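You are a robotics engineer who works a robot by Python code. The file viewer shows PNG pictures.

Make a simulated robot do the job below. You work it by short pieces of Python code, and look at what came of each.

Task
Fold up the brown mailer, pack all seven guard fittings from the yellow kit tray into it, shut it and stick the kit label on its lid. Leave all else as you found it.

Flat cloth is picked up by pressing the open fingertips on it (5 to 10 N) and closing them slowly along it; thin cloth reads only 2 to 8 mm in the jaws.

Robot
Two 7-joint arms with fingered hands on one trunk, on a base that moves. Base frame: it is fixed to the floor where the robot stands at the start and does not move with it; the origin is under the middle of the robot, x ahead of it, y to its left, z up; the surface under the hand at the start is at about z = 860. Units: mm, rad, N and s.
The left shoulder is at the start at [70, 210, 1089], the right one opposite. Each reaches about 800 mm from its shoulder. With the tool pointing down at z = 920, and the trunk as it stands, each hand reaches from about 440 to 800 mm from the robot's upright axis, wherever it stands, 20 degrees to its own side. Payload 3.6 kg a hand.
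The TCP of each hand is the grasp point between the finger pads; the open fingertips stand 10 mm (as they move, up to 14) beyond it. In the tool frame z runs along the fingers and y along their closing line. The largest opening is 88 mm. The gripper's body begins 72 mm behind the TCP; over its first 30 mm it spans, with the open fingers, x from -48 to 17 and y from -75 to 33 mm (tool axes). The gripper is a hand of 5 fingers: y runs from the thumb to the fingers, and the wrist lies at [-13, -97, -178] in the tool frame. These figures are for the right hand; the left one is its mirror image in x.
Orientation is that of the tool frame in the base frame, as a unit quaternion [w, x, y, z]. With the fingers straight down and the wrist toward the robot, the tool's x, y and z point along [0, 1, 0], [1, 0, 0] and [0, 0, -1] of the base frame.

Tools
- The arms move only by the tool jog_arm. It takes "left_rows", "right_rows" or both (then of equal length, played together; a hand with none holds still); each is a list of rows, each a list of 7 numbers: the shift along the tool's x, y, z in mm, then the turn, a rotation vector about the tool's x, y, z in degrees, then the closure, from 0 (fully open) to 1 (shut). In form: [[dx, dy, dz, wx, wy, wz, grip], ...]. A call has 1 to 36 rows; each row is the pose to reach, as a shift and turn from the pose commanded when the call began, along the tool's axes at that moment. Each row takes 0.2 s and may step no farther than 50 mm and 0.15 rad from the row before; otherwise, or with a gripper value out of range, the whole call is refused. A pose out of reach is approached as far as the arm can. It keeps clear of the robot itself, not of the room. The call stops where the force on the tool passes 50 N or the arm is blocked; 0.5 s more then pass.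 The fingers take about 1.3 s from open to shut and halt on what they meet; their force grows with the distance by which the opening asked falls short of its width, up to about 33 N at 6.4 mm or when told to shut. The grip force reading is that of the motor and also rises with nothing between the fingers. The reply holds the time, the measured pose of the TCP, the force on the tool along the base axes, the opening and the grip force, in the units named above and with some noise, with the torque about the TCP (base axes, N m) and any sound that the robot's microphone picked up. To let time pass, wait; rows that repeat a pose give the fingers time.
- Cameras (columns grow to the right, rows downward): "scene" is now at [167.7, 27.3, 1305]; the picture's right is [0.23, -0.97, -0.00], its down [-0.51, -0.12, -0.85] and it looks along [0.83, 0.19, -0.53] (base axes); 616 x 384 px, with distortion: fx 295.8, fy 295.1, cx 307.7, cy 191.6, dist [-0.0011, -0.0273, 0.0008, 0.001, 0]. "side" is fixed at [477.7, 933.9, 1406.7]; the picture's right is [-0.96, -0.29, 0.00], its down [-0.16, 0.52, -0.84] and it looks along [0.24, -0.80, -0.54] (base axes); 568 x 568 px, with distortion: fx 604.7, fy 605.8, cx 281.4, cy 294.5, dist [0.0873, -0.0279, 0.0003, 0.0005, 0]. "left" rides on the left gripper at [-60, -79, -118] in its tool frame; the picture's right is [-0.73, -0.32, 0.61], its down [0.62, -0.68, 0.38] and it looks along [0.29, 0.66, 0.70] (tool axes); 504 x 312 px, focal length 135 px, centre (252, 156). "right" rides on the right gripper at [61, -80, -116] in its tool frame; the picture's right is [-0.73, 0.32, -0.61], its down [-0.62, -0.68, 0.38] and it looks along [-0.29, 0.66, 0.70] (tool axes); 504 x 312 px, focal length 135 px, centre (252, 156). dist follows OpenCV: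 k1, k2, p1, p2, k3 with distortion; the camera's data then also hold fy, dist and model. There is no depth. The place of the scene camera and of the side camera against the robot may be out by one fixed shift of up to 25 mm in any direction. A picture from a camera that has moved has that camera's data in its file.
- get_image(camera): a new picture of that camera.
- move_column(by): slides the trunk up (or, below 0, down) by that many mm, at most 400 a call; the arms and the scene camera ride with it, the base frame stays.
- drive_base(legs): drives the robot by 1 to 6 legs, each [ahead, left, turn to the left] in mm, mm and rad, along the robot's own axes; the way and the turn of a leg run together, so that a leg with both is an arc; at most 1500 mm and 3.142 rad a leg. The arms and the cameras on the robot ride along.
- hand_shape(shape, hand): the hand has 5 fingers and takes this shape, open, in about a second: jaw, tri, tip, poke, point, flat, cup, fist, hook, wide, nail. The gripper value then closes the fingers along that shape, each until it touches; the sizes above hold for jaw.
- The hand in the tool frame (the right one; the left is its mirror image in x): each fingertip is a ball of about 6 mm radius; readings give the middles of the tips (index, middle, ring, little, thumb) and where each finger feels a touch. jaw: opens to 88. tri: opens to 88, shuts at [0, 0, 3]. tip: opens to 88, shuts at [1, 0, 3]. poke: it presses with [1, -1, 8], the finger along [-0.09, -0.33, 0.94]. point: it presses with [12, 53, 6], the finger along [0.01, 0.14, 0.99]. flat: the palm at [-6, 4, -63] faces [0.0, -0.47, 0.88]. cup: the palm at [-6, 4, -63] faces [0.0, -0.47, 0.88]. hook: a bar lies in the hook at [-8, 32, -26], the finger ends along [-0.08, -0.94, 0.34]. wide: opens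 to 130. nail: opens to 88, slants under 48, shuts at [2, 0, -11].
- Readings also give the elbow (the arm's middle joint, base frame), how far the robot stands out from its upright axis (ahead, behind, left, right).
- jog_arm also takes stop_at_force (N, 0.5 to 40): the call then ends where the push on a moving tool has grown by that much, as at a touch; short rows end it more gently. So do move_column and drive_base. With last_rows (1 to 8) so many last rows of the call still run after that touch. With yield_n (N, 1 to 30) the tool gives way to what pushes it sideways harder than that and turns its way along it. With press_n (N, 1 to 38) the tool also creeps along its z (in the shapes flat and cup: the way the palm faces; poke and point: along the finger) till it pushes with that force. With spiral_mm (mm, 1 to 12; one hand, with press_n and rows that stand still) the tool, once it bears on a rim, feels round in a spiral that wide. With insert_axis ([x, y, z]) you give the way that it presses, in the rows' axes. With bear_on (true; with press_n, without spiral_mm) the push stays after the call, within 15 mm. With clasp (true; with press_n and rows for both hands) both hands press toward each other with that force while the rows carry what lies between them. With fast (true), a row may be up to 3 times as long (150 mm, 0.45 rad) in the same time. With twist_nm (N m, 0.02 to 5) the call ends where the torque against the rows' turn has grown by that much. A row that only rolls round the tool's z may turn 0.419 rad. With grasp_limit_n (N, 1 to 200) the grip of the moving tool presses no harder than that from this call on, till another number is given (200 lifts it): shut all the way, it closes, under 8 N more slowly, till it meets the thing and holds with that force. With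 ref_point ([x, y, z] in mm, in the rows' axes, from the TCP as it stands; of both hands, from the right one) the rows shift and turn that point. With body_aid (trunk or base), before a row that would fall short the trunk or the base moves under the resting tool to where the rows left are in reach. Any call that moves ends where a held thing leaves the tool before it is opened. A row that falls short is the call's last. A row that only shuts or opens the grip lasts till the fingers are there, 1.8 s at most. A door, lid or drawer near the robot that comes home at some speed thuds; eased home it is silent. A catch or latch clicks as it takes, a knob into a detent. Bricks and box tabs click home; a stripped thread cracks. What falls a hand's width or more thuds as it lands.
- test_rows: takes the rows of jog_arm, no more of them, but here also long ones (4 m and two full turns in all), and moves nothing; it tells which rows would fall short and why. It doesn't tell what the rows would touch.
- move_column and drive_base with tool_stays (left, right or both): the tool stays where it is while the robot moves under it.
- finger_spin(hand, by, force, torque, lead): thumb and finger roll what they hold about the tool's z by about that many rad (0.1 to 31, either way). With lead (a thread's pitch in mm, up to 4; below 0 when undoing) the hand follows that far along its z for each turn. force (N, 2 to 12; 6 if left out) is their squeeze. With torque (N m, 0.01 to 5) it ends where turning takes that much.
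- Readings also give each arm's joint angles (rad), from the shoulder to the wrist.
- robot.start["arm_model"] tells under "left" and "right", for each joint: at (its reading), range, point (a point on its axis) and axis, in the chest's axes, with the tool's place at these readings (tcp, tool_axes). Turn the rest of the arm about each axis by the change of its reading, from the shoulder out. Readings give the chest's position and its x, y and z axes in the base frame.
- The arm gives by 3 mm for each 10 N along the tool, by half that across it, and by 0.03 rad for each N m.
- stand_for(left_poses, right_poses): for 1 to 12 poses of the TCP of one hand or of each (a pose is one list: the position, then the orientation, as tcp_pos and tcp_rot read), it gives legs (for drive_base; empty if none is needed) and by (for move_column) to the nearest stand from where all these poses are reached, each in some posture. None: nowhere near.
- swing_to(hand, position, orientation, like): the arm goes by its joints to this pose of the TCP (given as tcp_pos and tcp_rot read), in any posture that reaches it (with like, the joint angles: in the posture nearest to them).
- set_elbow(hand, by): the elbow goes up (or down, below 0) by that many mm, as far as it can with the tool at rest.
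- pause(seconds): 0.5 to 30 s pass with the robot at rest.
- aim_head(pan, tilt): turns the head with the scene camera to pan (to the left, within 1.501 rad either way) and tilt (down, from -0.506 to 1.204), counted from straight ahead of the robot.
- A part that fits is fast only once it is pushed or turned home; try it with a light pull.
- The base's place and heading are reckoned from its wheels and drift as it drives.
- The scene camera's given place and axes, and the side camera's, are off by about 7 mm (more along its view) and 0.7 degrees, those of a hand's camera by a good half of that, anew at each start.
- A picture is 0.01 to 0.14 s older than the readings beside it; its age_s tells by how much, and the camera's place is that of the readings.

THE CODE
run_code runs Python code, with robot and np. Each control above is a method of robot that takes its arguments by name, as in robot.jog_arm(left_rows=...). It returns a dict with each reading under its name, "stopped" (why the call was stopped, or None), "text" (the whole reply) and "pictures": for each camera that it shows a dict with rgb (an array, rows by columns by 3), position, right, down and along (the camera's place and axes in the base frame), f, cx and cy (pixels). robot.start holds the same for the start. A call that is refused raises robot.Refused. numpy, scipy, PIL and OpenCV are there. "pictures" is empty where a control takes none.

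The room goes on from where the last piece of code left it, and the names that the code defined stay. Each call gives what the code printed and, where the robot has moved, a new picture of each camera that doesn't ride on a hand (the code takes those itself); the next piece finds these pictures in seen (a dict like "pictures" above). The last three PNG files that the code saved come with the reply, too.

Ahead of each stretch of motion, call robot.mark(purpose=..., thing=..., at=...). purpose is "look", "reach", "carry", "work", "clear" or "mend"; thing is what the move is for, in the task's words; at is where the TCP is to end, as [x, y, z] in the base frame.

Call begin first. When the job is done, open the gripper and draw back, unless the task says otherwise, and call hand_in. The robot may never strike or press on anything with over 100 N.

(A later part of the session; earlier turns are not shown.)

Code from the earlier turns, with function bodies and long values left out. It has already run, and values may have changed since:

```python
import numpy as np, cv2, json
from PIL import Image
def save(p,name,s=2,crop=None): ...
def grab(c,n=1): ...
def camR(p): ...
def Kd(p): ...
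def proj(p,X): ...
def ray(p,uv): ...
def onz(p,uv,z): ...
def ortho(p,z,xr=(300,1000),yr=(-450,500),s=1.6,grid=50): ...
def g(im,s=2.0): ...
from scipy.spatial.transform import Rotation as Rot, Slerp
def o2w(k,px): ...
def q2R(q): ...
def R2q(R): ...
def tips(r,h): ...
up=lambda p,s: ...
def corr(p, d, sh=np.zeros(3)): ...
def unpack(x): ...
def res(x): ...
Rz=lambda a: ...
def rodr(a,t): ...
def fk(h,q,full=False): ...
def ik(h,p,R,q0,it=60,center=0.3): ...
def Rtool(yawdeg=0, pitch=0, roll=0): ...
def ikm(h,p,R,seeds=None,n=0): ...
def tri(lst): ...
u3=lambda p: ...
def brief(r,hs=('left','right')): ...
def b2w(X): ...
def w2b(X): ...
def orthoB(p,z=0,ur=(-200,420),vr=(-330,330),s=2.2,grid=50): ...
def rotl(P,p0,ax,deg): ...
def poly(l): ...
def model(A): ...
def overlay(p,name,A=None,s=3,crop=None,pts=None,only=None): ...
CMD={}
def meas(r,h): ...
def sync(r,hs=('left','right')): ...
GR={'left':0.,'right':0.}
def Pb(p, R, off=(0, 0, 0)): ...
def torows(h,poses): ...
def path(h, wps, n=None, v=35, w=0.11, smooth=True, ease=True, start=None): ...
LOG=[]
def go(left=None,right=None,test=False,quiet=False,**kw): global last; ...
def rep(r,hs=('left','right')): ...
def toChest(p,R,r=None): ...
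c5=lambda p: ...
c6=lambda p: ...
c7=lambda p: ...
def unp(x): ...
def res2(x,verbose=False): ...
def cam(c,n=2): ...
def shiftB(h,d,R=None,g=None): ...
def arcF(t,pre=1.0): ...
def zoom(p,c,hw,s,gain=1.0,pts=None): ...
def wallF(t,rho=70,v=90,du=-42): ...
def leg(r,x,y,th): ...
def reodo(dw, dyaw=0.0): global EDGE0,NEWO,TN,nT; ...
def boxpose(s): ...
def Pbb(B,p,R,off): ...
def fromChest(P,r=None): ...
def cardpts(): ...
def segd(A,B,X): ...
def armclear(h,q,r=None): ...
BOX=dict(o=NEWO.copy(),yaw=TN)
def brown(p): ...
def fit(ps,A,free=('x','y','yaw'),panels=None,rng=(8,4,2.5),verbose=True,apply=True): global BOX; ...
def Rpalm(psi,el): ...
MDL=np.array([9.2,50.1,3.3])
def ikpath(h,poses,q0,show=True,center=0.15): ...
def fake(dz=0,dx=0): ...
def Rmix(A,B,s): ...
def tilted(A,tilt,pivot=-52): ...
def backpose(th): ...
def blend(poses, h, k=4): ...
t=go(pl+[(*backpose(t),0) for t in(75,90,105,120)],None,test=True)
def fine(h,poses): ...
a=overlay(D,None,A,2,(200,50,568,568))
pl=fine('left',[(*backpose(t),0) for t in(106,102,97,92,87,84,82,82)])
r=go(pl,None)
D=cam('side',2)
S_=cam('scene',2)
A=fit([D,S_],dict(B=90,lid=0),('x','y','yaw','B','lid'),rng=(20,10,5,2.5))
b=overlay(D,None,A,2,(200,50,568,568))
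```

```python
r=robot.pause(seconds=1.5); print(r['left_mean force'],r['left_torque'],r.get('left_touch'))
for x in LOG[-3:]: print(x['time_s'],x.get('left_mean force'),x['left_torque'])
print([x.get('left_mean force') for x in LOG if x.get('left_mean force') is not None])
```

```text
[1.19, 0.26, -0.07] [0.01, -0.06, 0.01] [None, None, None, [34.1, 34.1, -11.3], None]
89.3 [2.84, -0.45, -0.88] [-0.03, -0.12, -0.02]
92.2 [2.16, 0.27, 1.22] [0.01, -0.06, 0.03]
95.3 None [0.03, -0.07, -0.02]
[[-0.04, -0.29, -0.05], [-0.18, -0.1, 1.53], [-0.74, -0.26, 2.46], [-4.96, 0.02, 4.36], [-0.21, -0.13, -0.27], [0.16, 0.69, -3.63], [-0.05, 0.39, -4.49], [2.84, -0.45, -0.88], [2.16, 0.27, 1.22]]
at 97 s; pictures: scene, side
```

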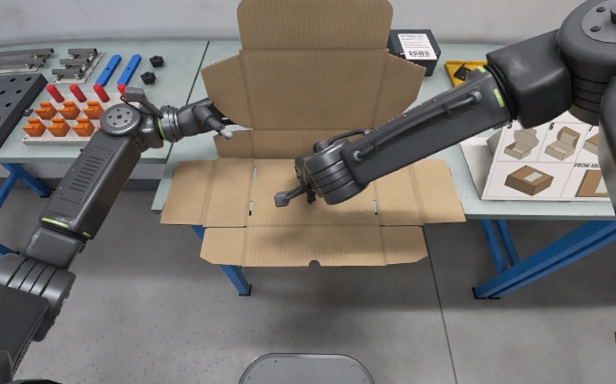

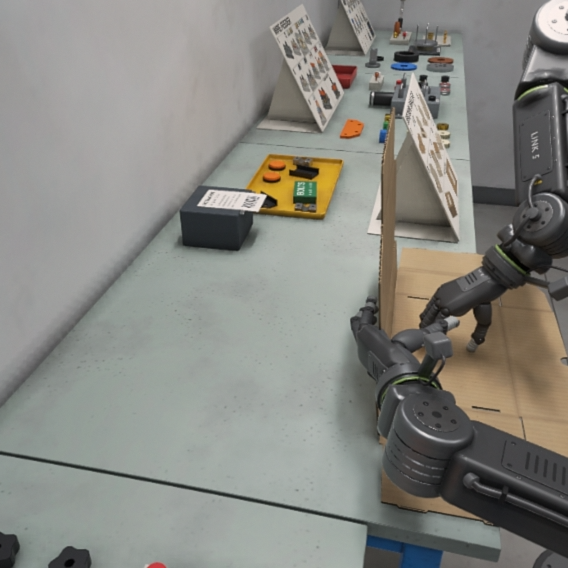

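```python
FT=np.array([-9,89,-16.]); Rfl=Rtool(35,12)
pl=fine('left',[(*backpose(t),0) for t in(80,75,69,63,59,57)])
robot.mark(purpose="clear",thing="brown mailer, let the back wall rest",at=[float(x) for x in pl[-1][0]])
hov=Pb([0,10,32],Rfl,FT)
pr=path('right',[shiftB('right',[-4,-3,30],None,0.5),(*hov,0.0)],v=25)
t=go(pl,pr+[(*Pb([0,10,0],Rfl,FT),0)],test=True)
if 'short' not in t['text']:
    r=go(pl,None)
    D=cam('side',2);S_=cam('scene',2)
    A=fit([D,S_],dict(B=65,lid=0),('x','y','yaw','B','lid'),rng=(20,10,5,2.5))
    if r.get('left_touch') is None:
        robot.mark(purpose="reach",thing="brown mailer, low hold on the base",at=[float(x) for x in hov[0]])
        r=go(None,pr)
        r=robot.hand_shape(shape='flat',hand='right'); last=r; print(r['right_fingertips']); rep(r,['right']); print(w2b(tips(r,'right')))
```

```text
every row is in reach
left fingertips at the last pose, as now bent (base frame): [[597.0, 323.0, 973.0], [590.0, 319.0, 961.0], [583.0, 320.0, 949.0], [570.0, 334.0, 941.0], [512.0, 355.0, 1013.0]]
right fingertips at the last pose, as now bent (base frame): [[384.0, 184.0, 829.0], [393.0, 173.0, 829.0], [402.0, 162.0, 832.0], [411.0, 152.0, 842.0], [352.0, 150.0, 819.0]]
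t=98.7 stopped=None
 left_touch: [-, -, -, [33.8, 33.2, -11.0], -]
 right_still pressing with: 26
 right_touch: [[7.8, 25.5, 10.0], [-7.5, 21.8, 10.2], -, -, [3.4, -27.1, 9.7]]
 left joints allow a turn about the tool's z of: [1.047, -0.698]
 left: tcpB=[122.33 125.22 128.  ] cmdB=[123.52 126.36 128.43] F_B=[-0.35 -0.57  0.2 ] w=86.3 g=0.0
   idx=[164.1  103.79 110.28] mid=[157.29 100.85  99.05] thumb=[ 82.46 144.89 150.88] q=[0.637, 0.487, -0.454, 1.093, 2.196, -1.152, 0.588] elb=[208.2, 537.2, 989.8]
fit {'x': -0.3, 'y': 0.1, 'yaw': -0.0, 'B': 57.7, 'lid': 4.4} n [62, 124] mad 0.44
at 99 s; pictures: scene, side
```

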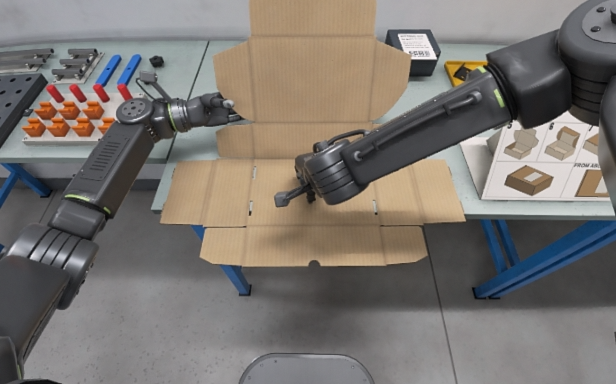

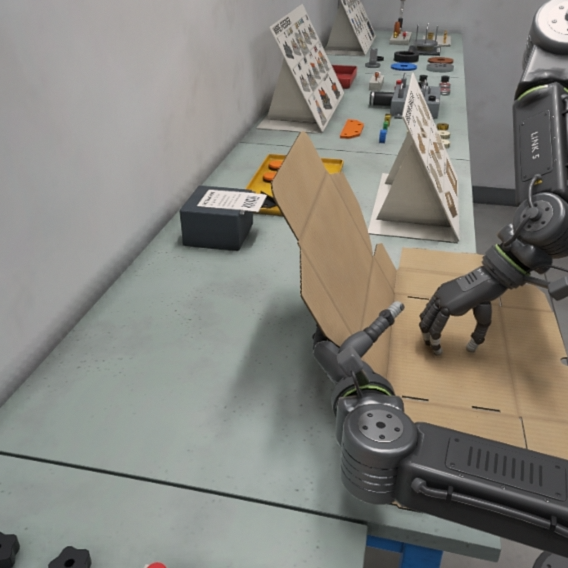

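```python
r=robot.pause(seconds=2.5); print(r['left_mean force'],r['left_torque'],r.get('left_touch'))
print(r['left_fingertips'])
D=cam('side',3);S_=cam('scene',3)
A=fit([D,S_],dict(B=58,lid=3),('x','y','yaw','B','lid','dL','eBL'),rng=(6,4,2.5),apply=False)
overlay(D,'a.png',A,4,(240,110,480,480))
```

```text
[0.35, 0.21, -0.43] [0.02, -0.06, -0.03] [None, None, None, [34.2, 32.5, -10.3], None]
[[-4.8, 49.9, 2.2], [8.6, 50.7, 3.2], [23.0, 50.0, 0.1], [34.7, 36.8, -11.9], [-0.3, -50.0, 0.5]]
fit {'x': 0.2, 'y': 0.0, 'yaw': -0.0, 'B': 58.2, 'lid': 1.4, 'dL': 1.2, 'eBL': 0.0} n [106, 126] mad 0.34
at 101 s; pictures: scene, side, a.png
```

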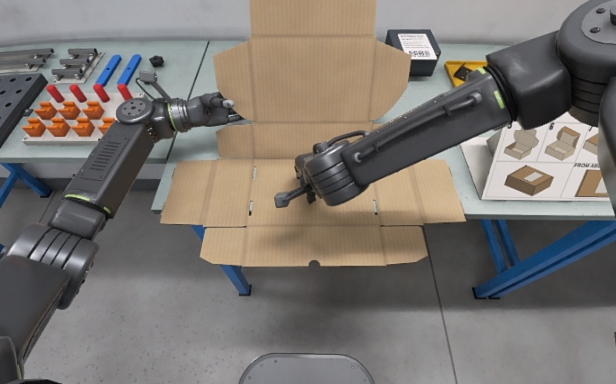

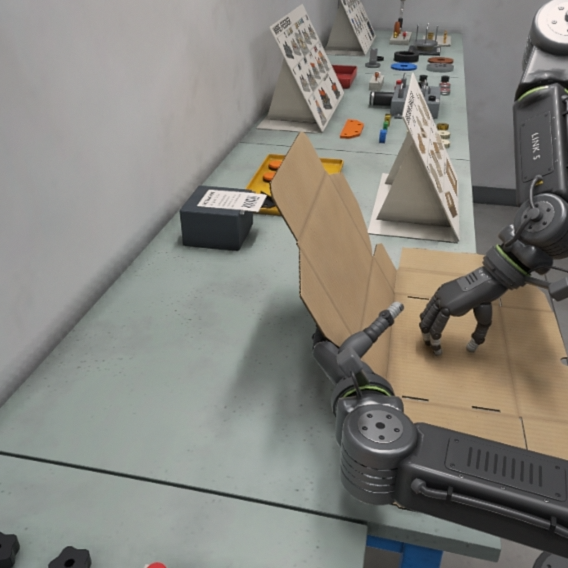

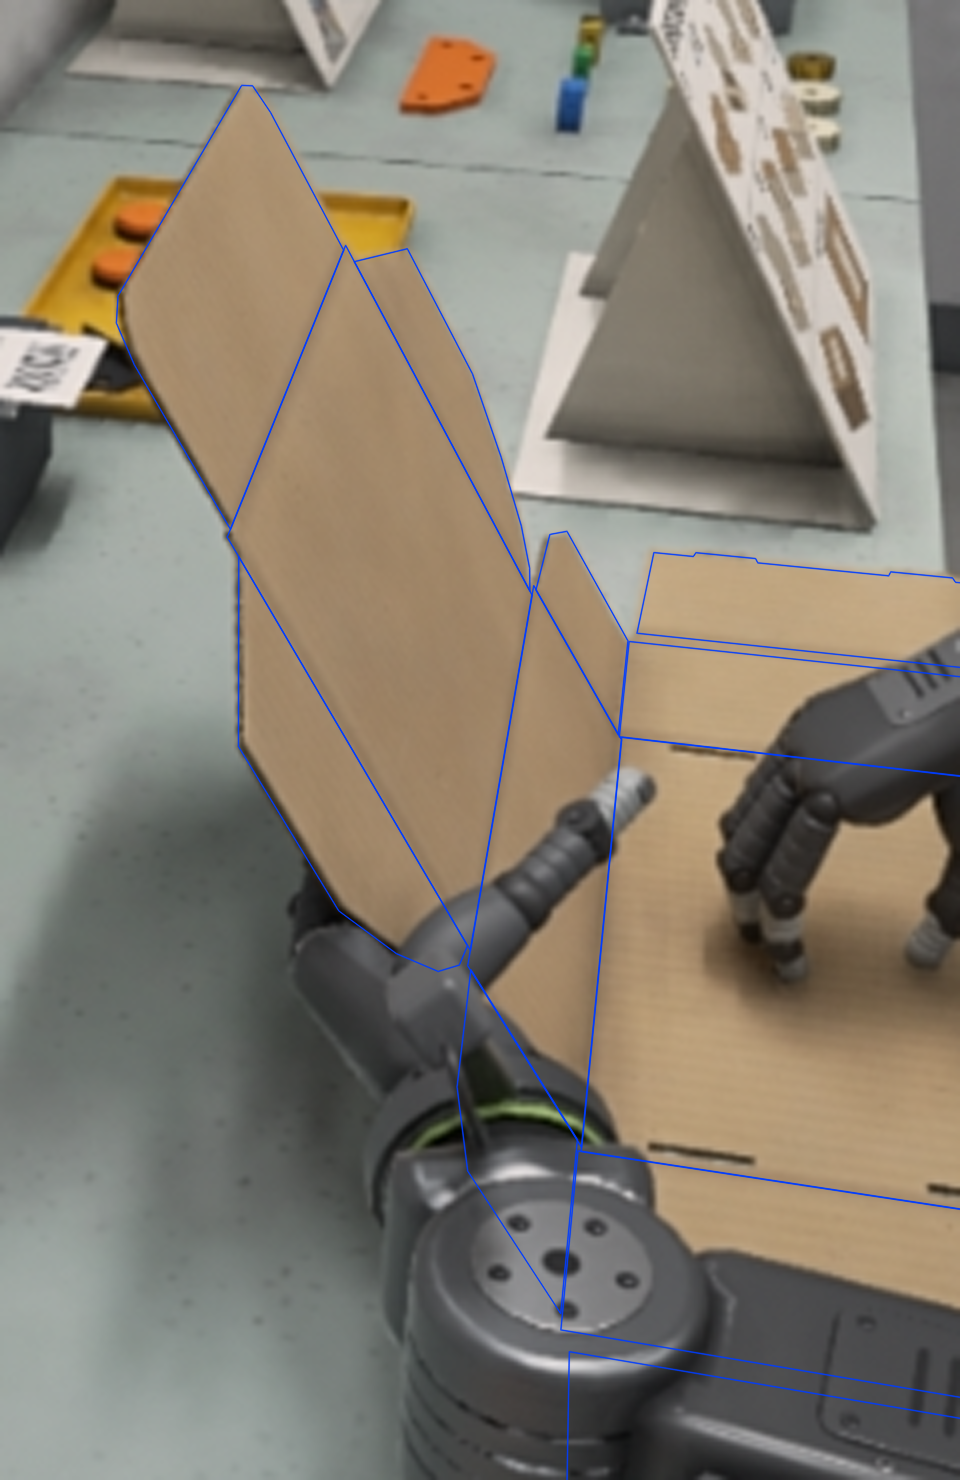

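```python
Rfl=Rtool(35,15)
hov=Pb([-5,5,72],Rfl,FT)
pr=path('right',[shiftB('right',[-6,-4,28],None,0.5),(*hov,0.0)],v=25)
dn=Pb([0,10,6],Rfl,FT)
t=go(None,pr+[(*dn,0)],test=True)
if 'short' not in t['text']:
    robot.mark(purpose="reach",thing="brown mailer, low hold on the base",at=[float(x) for x in dn[0]])
    r=go(None,pr)
    r=robot.hand_shape(shape='flat',hand='right'); last=r; print(r['right_fingertips']); rep(r,['right']); print(w2b(tips(r,'right')))
    D=cam('side',2);S_=cam('scene',2)
    A=fit([D,S_],dict(B=58,lid=2),('x','y','yaw','B','lid'))
```

```text
every row is in reach
right fingertips at the last pose, as now bent (base frame): [[385.0, 185.0, 831.0], [394.0, 174.0, 832.0], [403.0, 164.0, 835.0], [411.0, 153.0, 845.0], [353.0, 152.0, 821.0]]
t=103.3 stopped=None
 right joints allow a turn about the tool's z of: [0.349, -4.014]
 right: tcpB=[-77.09 -36.42  32.3 ] cmdB=[-77.19 -34.56  33.51] F_B=[-0.8   0.07  0.5 ] w=82.7 g=0.1
   idx=[-40.48  -4.97  43.2 ] mid=[-33.1  -15.54  41.93] thumb=[-116.42  -63.42   18.7 ] q=[1.538, 0.719, -2.206, 2.384, 0.021, -1.0, 1.67] elb=[314.0, -195.4, 1174.8]
[[9.0, 75.8, -14.4], [-8.3, 85.3, -12.7], [-27.8, 79.8, -17.9], [-43.9, 61.1, -27.6], [40.1, 42.5, -36.5]]
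t=104.2 stopped=None
 right: tcpB=[-77.17 -36.21  32.4 ] cmdB=[-77.19 -34.56  33.51] F_B=[-0.55 -0.55  0.  ] w=0.1 g=0.0
   idx=[-25.1   10.96  65.52] mid=[-7.31  2.27 66.25] thumb=[-73.88  14.85  78.54] q=[1.539, 0.717, -2.206, 2.384, 0.023, -1.0, 1.67] elb=[314.0, -195.4, 1174.8]
[[-25.1   10.96  65.52]
 [ -7.31   2.27  66.25]
 [ -1.61 -17.53  69.85]
 [ -9.25 -42.49  74.47]
 [-73.88  14.85  78.54]]
fit {'x': -4.1, 'y': -1.8, 'yaw': 1.5, 'B': 54.0, 'lid': 0.8} n [103, 146] mad 0.36
at 104 s; pictures: scene, side
```

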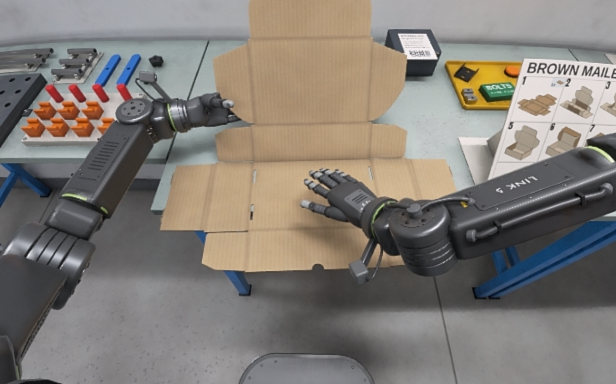

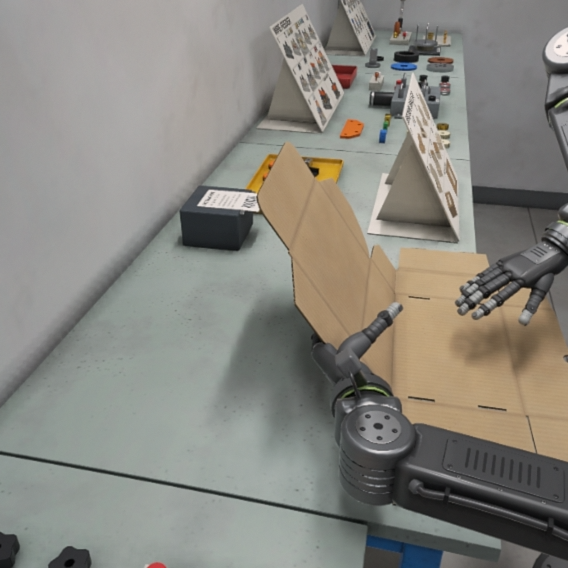

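```python
FT=np.array([-8.3,85.3,-12.7])
pr=path('right',[(*Pb([20,10,11],Rfl,FT),0)],v=22)
r=go(None,pr,quiet=True)
r=go(None,[(*CMD['right'],0)]*5,press_n=18,bear_on=True); print(w2b(tips(r,'right')))
D=cam('side',2);S_=cam('scene',2)
A=fit([D,S_],A,('x','y','yaw','B','lid'))
def backpose2(th):
    if th<=100: return backpose(th)
    hr=100+(th-100)*0.25   # the hand rolls on only a little
    Rp=rodr(np.array([0,-1.,0]),np.radians(th)); Rh_=rodr(np.array([0,-1.,0]),np.radians(hr))@Rpalm(-98,24)
    LT=np.array([34.7,38,-11.9])
    p100,R100=backpose(100); l100=rodr(np.array([0,1.,0]),np.radians(100))@(w2b(p100+R100@LT)-[82,0,0])
    s=(th-100)/45
    return Pb(Rp@(l100+[8*s,-4*s,0])+[82,0,0],Rh_,LT)
for th in(100,115,130,145):
    p,R=backpose2(th); Rp=rodr(np.array([0,1.,0]),np.radians(th))
    X=w2b(p+np.array([[34.7,38,-11.9],[23,50,0],[0,-50,0],[0,-30,-85],[13,-97,-178],[-60,-79,-118],[40,10,-75]])@R.T)
    print(th,'\n',np.c_[X,(X-[82,0,0])@Rp.T].round())
pl=fine('left',blend([(*backpose2(t),0) for t in(57,60,65,72,79,86,93,100,107,114,121,127,133,138,141,143,143,143)],'left',4))
t=go(pl,None,test=True)
```

```text
t=107.5 stopped=None
 left_mean force: [0.15, 0.15, -0.37]
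 right_mean force: [0.62, 0.57, 6.31]
 right_still pressing with: 18
 right_touch: [[9.9, 81.3, -20.5], [-8.8, 90.3, -17.2], [-26.9, 83.6, -18.6], [-46.1, 61.7, -25.2], -]
 right joints allow a turn about the tool's z of: [0.524, -5.411]
 right: tcpB=[-53.82 -33.07 -41.3 ] cmdB=[-53.76 -33.06 -43.6 ] F_B=[1.33 1.05 8.2 ] w=80.8 g=0.1
   idx=[ 1.18 17.12  4.52] mid=[19.53  7.71  4.23] thumb=[-44.59  15.19  10.39] q=[1.328, 0.684, -2.194, 2.138, -0.201, -0.862, 1.712] elb=[305.6, -186.2, 1121.1]
[[  1.18  17.12   4.52]
 [ 19.53   7.71   4.23]
 [ 23.4  -12.37   4.31]
 [ 15.52 -41.24   4.35]
 [-44.59  15.19  10.39]]
fit {'x': 0.1, 'y': -0.2, 'yaw': 0.1, 'B': 54.0, 'lid': 0.5} n [104, 147] mad 0.35
100 
 [[ 70. 124.  91.  91. 124.  -4.]
 [ 75. 107. 101. 101. 107. -11.]
 [-20. 144. 113. 129. 144.  81.]
 [ 30. 213. 132. 139. 213.  28.]
 [  7. 326. 131. 142. 326.  51.]
 [-12. 254. 192. 205. 254.  59.]
 [ 70. 193.  95.  96. 193.  -5.]]
115 
 [[ 46. 123.  87.  94. 123.  -4.]
 [ 50. 106.  98. 102. 106. -12.]
 [-46. 143. 104. 148. 143.  72.]
 [  4. 212. 126. 147. 212.  18.]
 [-20. 324. 123. 154. 324.  40.]
 [-43. 253. 183. 218. 253.  36.]
 [ 45. 192.  91.  98. 192.  -5.]]
130 
 [[ 23. 122.  77.  97. 122.  -4.]
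 [ 26. 104.  88. 103. 104. -14.]
 [-69. 141.  87. 164. 141.  60.]
 [-22. 210. 112. 153. 210.   7.]
 [-45. 323. 108. 164. 323.  28.]
 [-72. 251. 166. 226. 251.  11.]
 [ 22. 191.  81. 101. 191.  -6.]]
145 
 [[  3. 120.  61.  99. 120.  -4.]
 [  5. 103.  72. 104. 103. -15.]
 [-90. 140.  65. 178. 140.  45.]
 [-44. 209.  93. 157. 209.  -4.]
 [-67. 322.  87. 172. 322.  14.]
 [-98. 250. 144. 229. 250. -15.]
 [  2. 189.  65. 103. 189.  -7.]]
every row is in reach
left fingertips at the last pose, as now bent (base frame): [[424.0, 296.0, 961.0], [429.0, 298.0, 948.0], [434.0, 303.0, 936.0], [437.0, 321.0, 926.0], [335.0, 327.0, 929.0]]
at 107 s; pictures: scene, side
```

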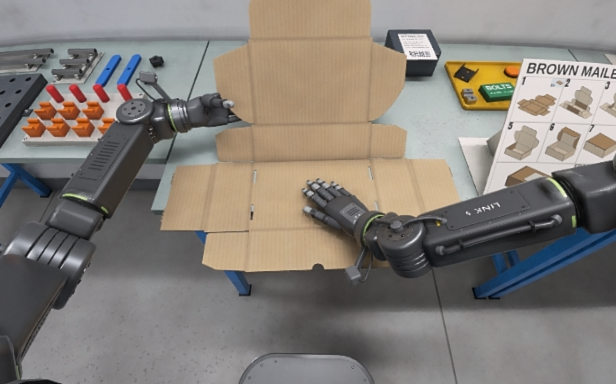

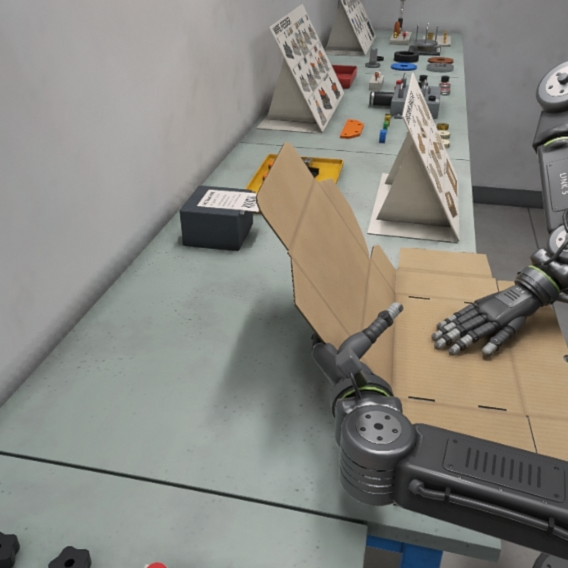

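```python
r=go(None,[(*CMD['right'],0)]*2,press_n=11,bear_on=True); print(w2b(tips(r,'right')))
robot.mark(purpose="work",thing="brown mailer, over-fold the back wall",at=[float(x) for x in backpose2(143)[0]])
pl=fine('left',blend([(*backpose2(t),0) for t in(55,58,63,70,77,84,91,98,105,112,119,126,132,136,138,138,138)],'left',4))
r=go(pl,None)
D=cam('side',2);S_=cam('scene',2)
A=fit([D,S_],dict(B=137,lid=5),('x','y','yaw','B','lid'),apply=False)
overlay(D,'a.png',A,3,(250,130,568,568)); overlay(S_,'b.png',A,3)
```

```text
t=108.5 stopped=None
 left_mean force: [0.45, 0.11, -0.36]
 right_mean force: [1.17, 1.1, 11.1]
 right_still pressing with: 11
 right_touch: [[10.4, 81.4, -18.9], [-9.0, 91.1, -15.9], [-27.9, 81.8, -17.8], -, -]
 right joints allow a turn about the tool's z of: [0.524, -5.411]
 right: tcpB=[-54.01 -31.7  -40.2 ] cmdB=[-53.88 -31.68 -43.6 ] F_B=[ 1.69  1.51 12.1 ] w=0.1 g=0.0
   idx=[-1.74 18.3   5.27] mid=[18.89  7.91  3.45] thumb=[-45.06  16.36  11.73] q=[1.326, 0.688, -2.192, 2.138, -0.211, -0.862, 1.714] elb=[307.3, -188.5, 1121.3]
[[ -1.74  18.3    5.27]
 [ 18.89   7.91   3.45]
 [ 22.25 -12.4    4.66]
 [ 15.66 -38.52   8.01]
 [-45.06  16.36  11.73]]
t=112.4 stopped=None
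 left_mean force: [1.7, 0.95, 0.86]
 left_touch: [-, -, [25.5, 46.0, 1.9], [39.1, 32.2, -33.8], [-13.5, -15.5, -68.8]]
 right_mean force: [0.16, -0.39, 11.35]
 right_still pressing with: 11
 right_touch: [[9.7, 78.7, -17.0], [-9.6, 87.7, -13.0], [-26.9, 79.7, -15.0], -, -]
 left joints allow a turn about the tool's z of: [0.873, -2.793]
 left: tcpB=[-34.52 119.65  87.5 ] cmdB=[-36.92 120.51  88.74] F_B=[2.59 0.6  0.2 ] w=86.3 g=0.1
   idx=[  7.2   97.38 104.27] mid=[12.06 98.02 91.73] thumb=[-78.92 138.8   74.77] q=[0.033, 0.654, -0.229, 1.834, 2.075, -0.915, -0.197] elb=[55.5, 578.2, 949.2]
fit {'x': -0.5, 'y': -0.2, 'yaw': 0.3, 'B': 129.2, 'lid': 6.6} n [123, 177] mad 0.3
at 112 s; pictures: scene, side, a.png, b.png
```

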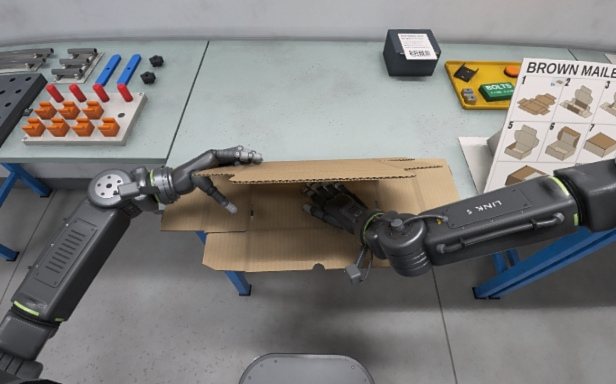

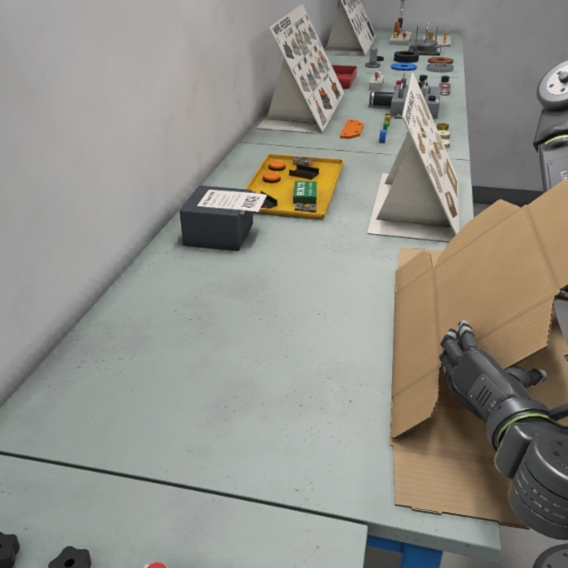

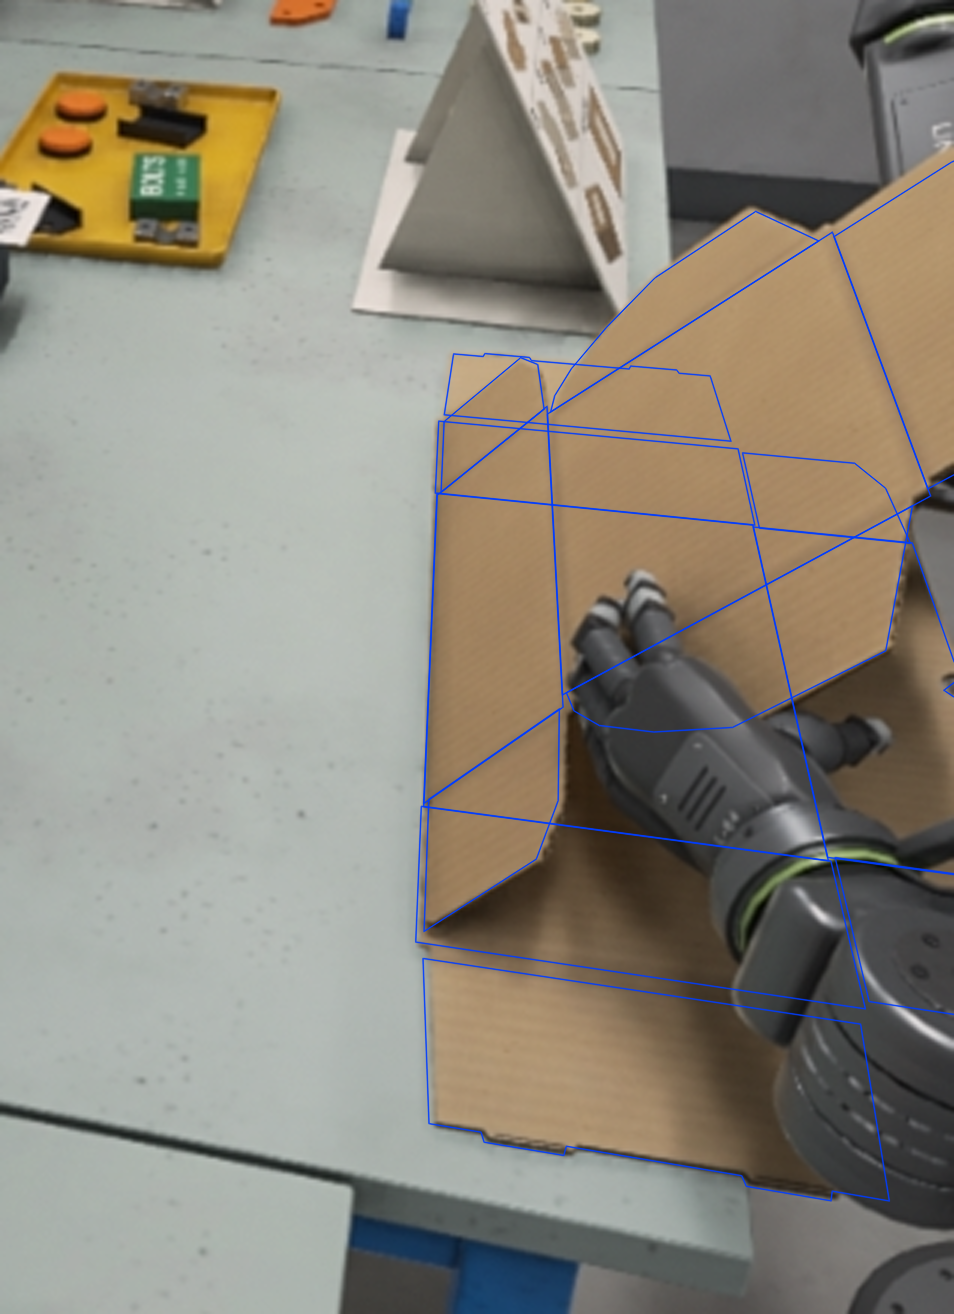

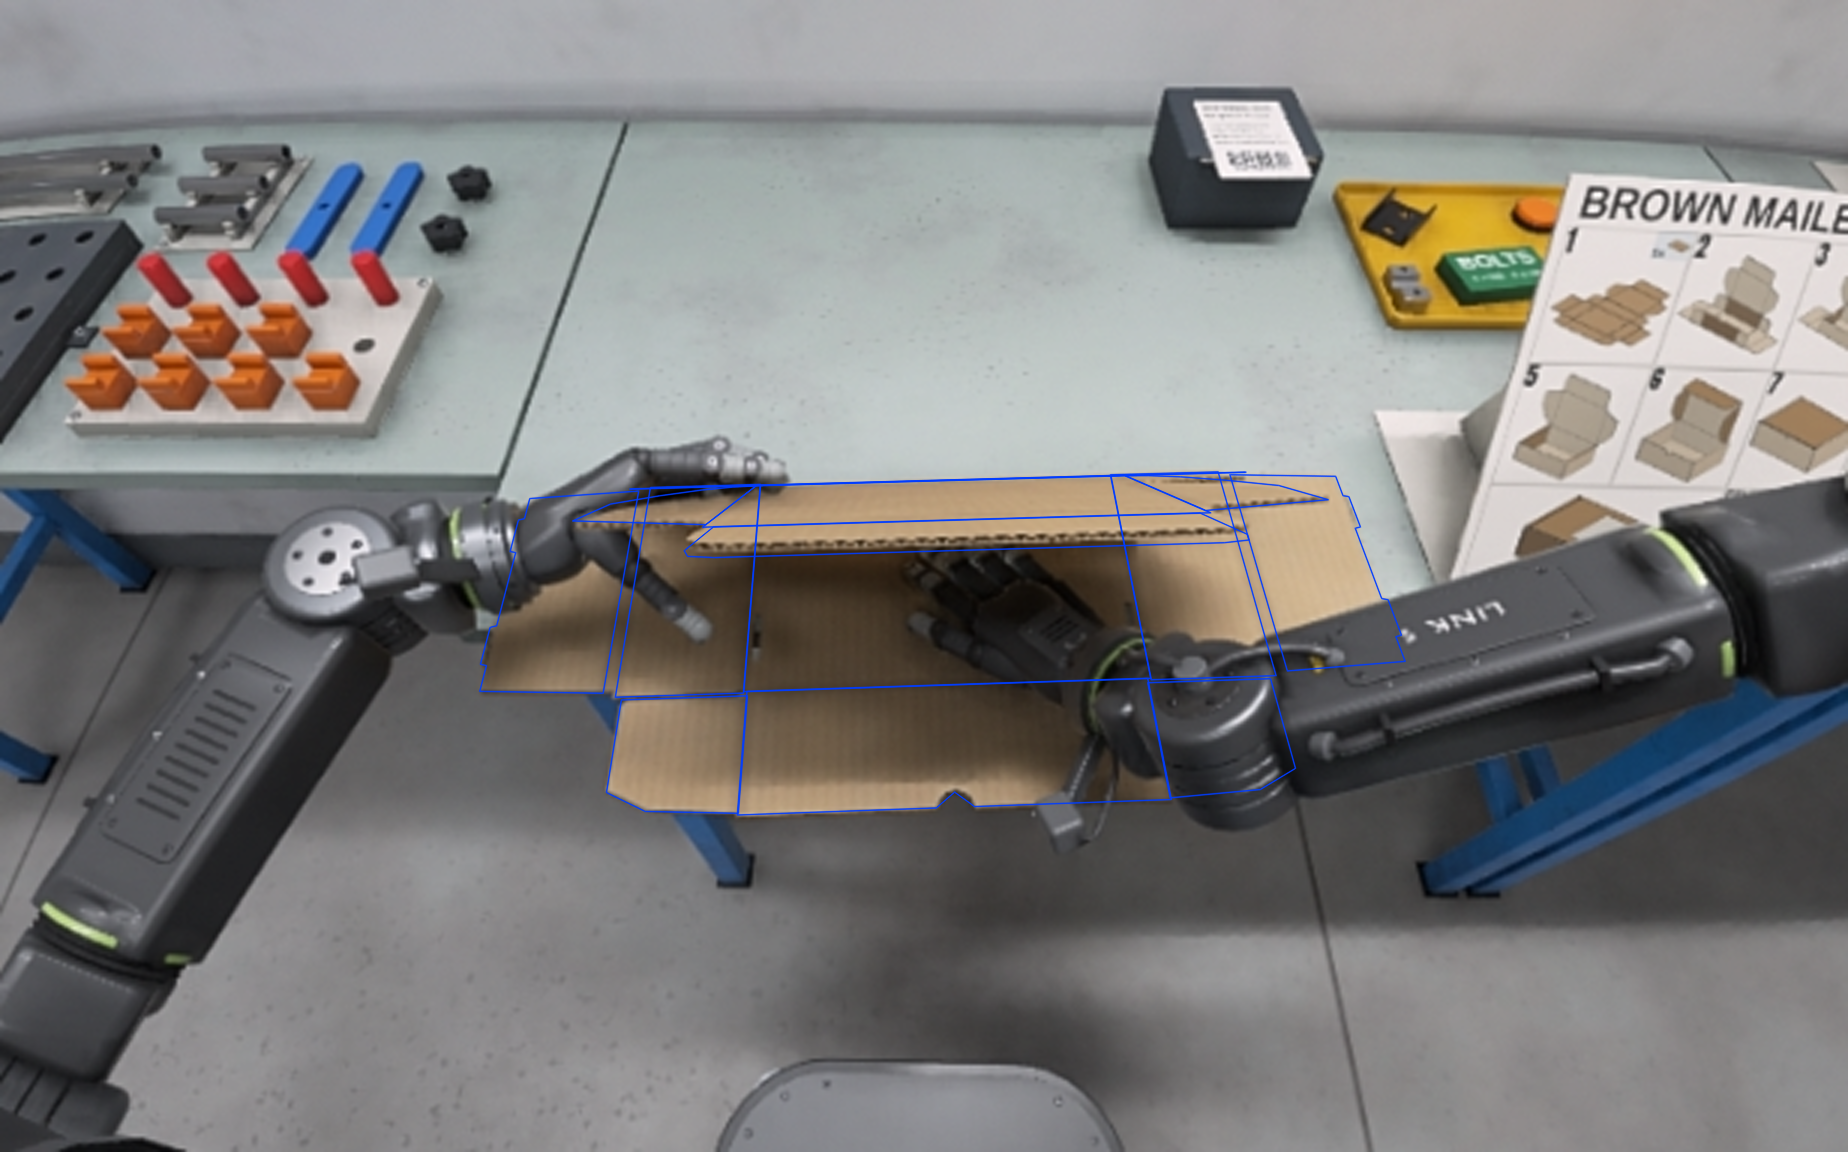

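```python
p0,R0=CMD['left']; CT=np.array([27,44,-3.]); c0=w2b(p0+R0@CT); Rb0=Rz(-BOX['yaw'])@R0
wr_=Rb0@(np.array([13,-97,-178])-CT); ax=wr_/np.linalg.norm(wr_)
def more(d):
    s=d/15.5; Rp=rodr(np.array([0,-1.,0]),np.radians(d))
    return Pb(Rp@(c0-[82,0,0])+[82,5*s,0],rodr(-ax,np.radians(15*s))@Rb0,CT)
p,R=more(15.5); print(w2b(p+np.array([[0,-50,0],[13,-97,-178],[-60,-79,-118],[40,10,-75],[-13.5,-15.5,-68.8]])@R.T))
print(w2b(p0+np.array([[0,-50,0],[13,-97,-178],[-60,-79,-118],[40,10,-75],[-13.5,-15.5,-68.8]])@R0.T))
pl=[(*more(d),0) for d in(2,5.5,9.5,13,15.5,15.5,15.5)]
t=go(pl,None,test=True)
if 'short' not in t['text'] and w2b(p+R@[13,-97,-178])[2]>68:
    r=go(pl,None)
    D=cam('side',2);S_=cam('scene',2)
    A=fit([D,S_],dict(B=143,lid=6),('x','y','yaw','B','lid'),apply=False)
    overlay(D,'a.png',A,3,(250,130,568,568)); overlay(S_,'b.png',A,2)
```

```text
[[ -95.35  148.77   34.6 ]
 [ -74.89  327.41   76.18]
 [-117.98  252.63  118.65]
 [  -5.05  194.82   58.04]
 [ -56.35  190.36   88.03]]
[[-80.93 140.65  76.16]
 [-57.3  322.41  97.7 ]
 [-86.05 250.72 155.03]
 [ 10.67 189.89  73.08]
 [-31.57 187.11 115.02]]
every row is in reach
left fingertips at the last pose, as now bent (base frame): [[406.0, 298.0, 942.0], [414.0, 301.0, 930.0], [421.0, 307.0, 920.0], [430.0, 326.0, 916.0], [326.0, 335.0, 896.0]]
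t=114.5 stopped=None
 left_mean force: [6.33, -2.3, 10.33]
 left_touch: [-, [10.2, 46.3, 5.7], [24.0, 49.5, 0.4], [37.6, 46.5, -15.9], [-12.7, -15.8, -66.2]]
 right_mean force: [-0.98, 1.14, 10.72]
 right_still pressing with: 11
 right_touch: [[10.2, 78.8, -16.1], [-8.0, 89.3, -14.0], [-26.8, 81.5, -15.7], -, -]
 left joints allow a turn about the tool's z of: [0.873, -3.316]
 left: tcpB=[-53.51 123.42  56.8 ] cmdB=[-56.12 126.18  55.82] F_B=[ 6.37 -3.17 10.  ] w=81.7 g=0.0
   idx=[-18.36  98.42  82.45] mid=[ -9.87 100.64  70.01] thumb=[-93.72 144.4   34.06] q=[-0.047, 0.604, -0.169, 1.826, 2.053, -0.983, -0.534] elb=[34.8, 563.9, 942.6]
fit {'x': -1.4, 'y': 0.2, 'yaw': 0.9, 'B': 129.5, 'lid': 30.3} n [103, 143] mad 0.34
at 115 s; pictures: scene, side, a.png, b.png
```

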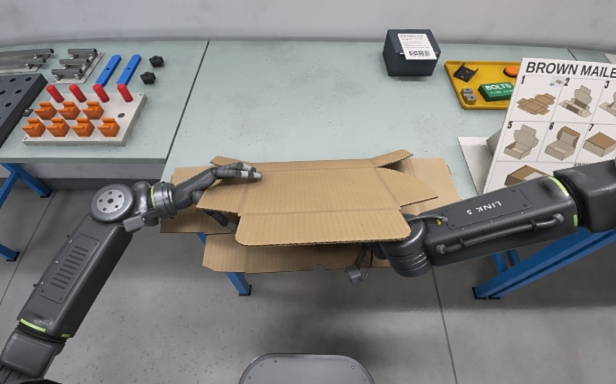

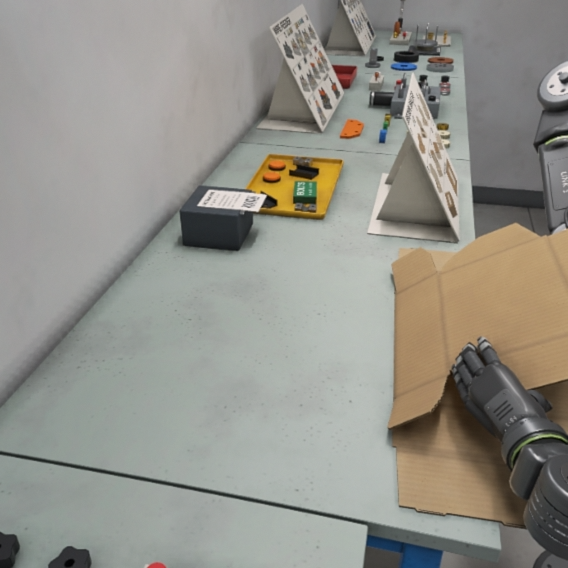

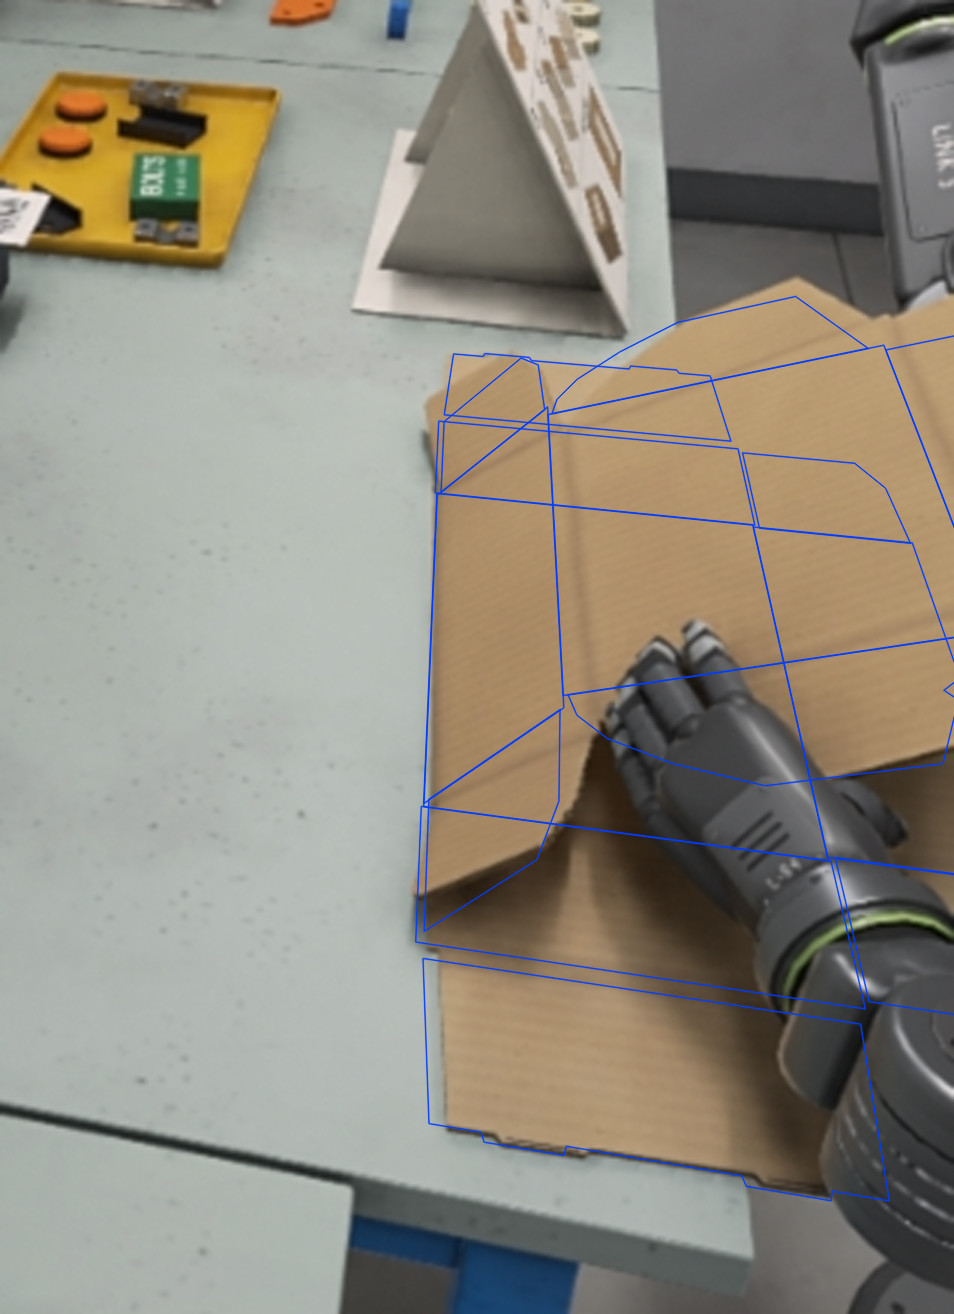

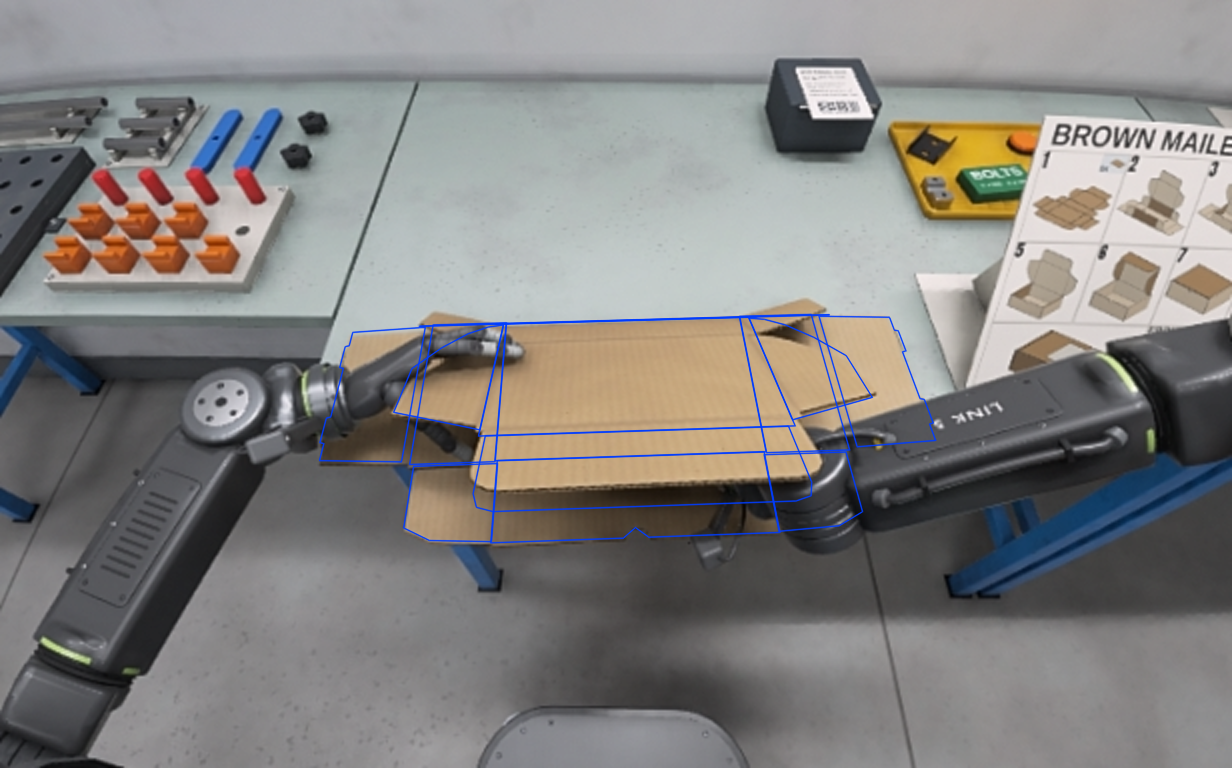

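```python
D=cam('side',3);S_=cam('scene',3)
A=fit([D,S_],dict(B=142,lid=12,eBL=-15,eBR=-20,tuck=-3),('x','y','yaw','B','lid','eBL','eBR','dL','dR','tuck'),apply=True)
overlay(D,'a.png',A,5,(370,200,568,540)); overlay(S_,'b.png',A,5,(140,130,490,300)); overlay(S_,'c.png',None,5,(140,130,490,300))
```

```text
fit {'x': -1.5, 'y': 0.1, 'yaw': 0.9, 'B': 129.5, 'lid': 21.4, 'eBL': -13.0, 'eBR': -13.1, 'dL': 10.0, 'dR': 12.3, 'tuck': 20.0} n [123, 157] mad 0.29
at 117 s; pictures: a.png, b.png, c.png
```

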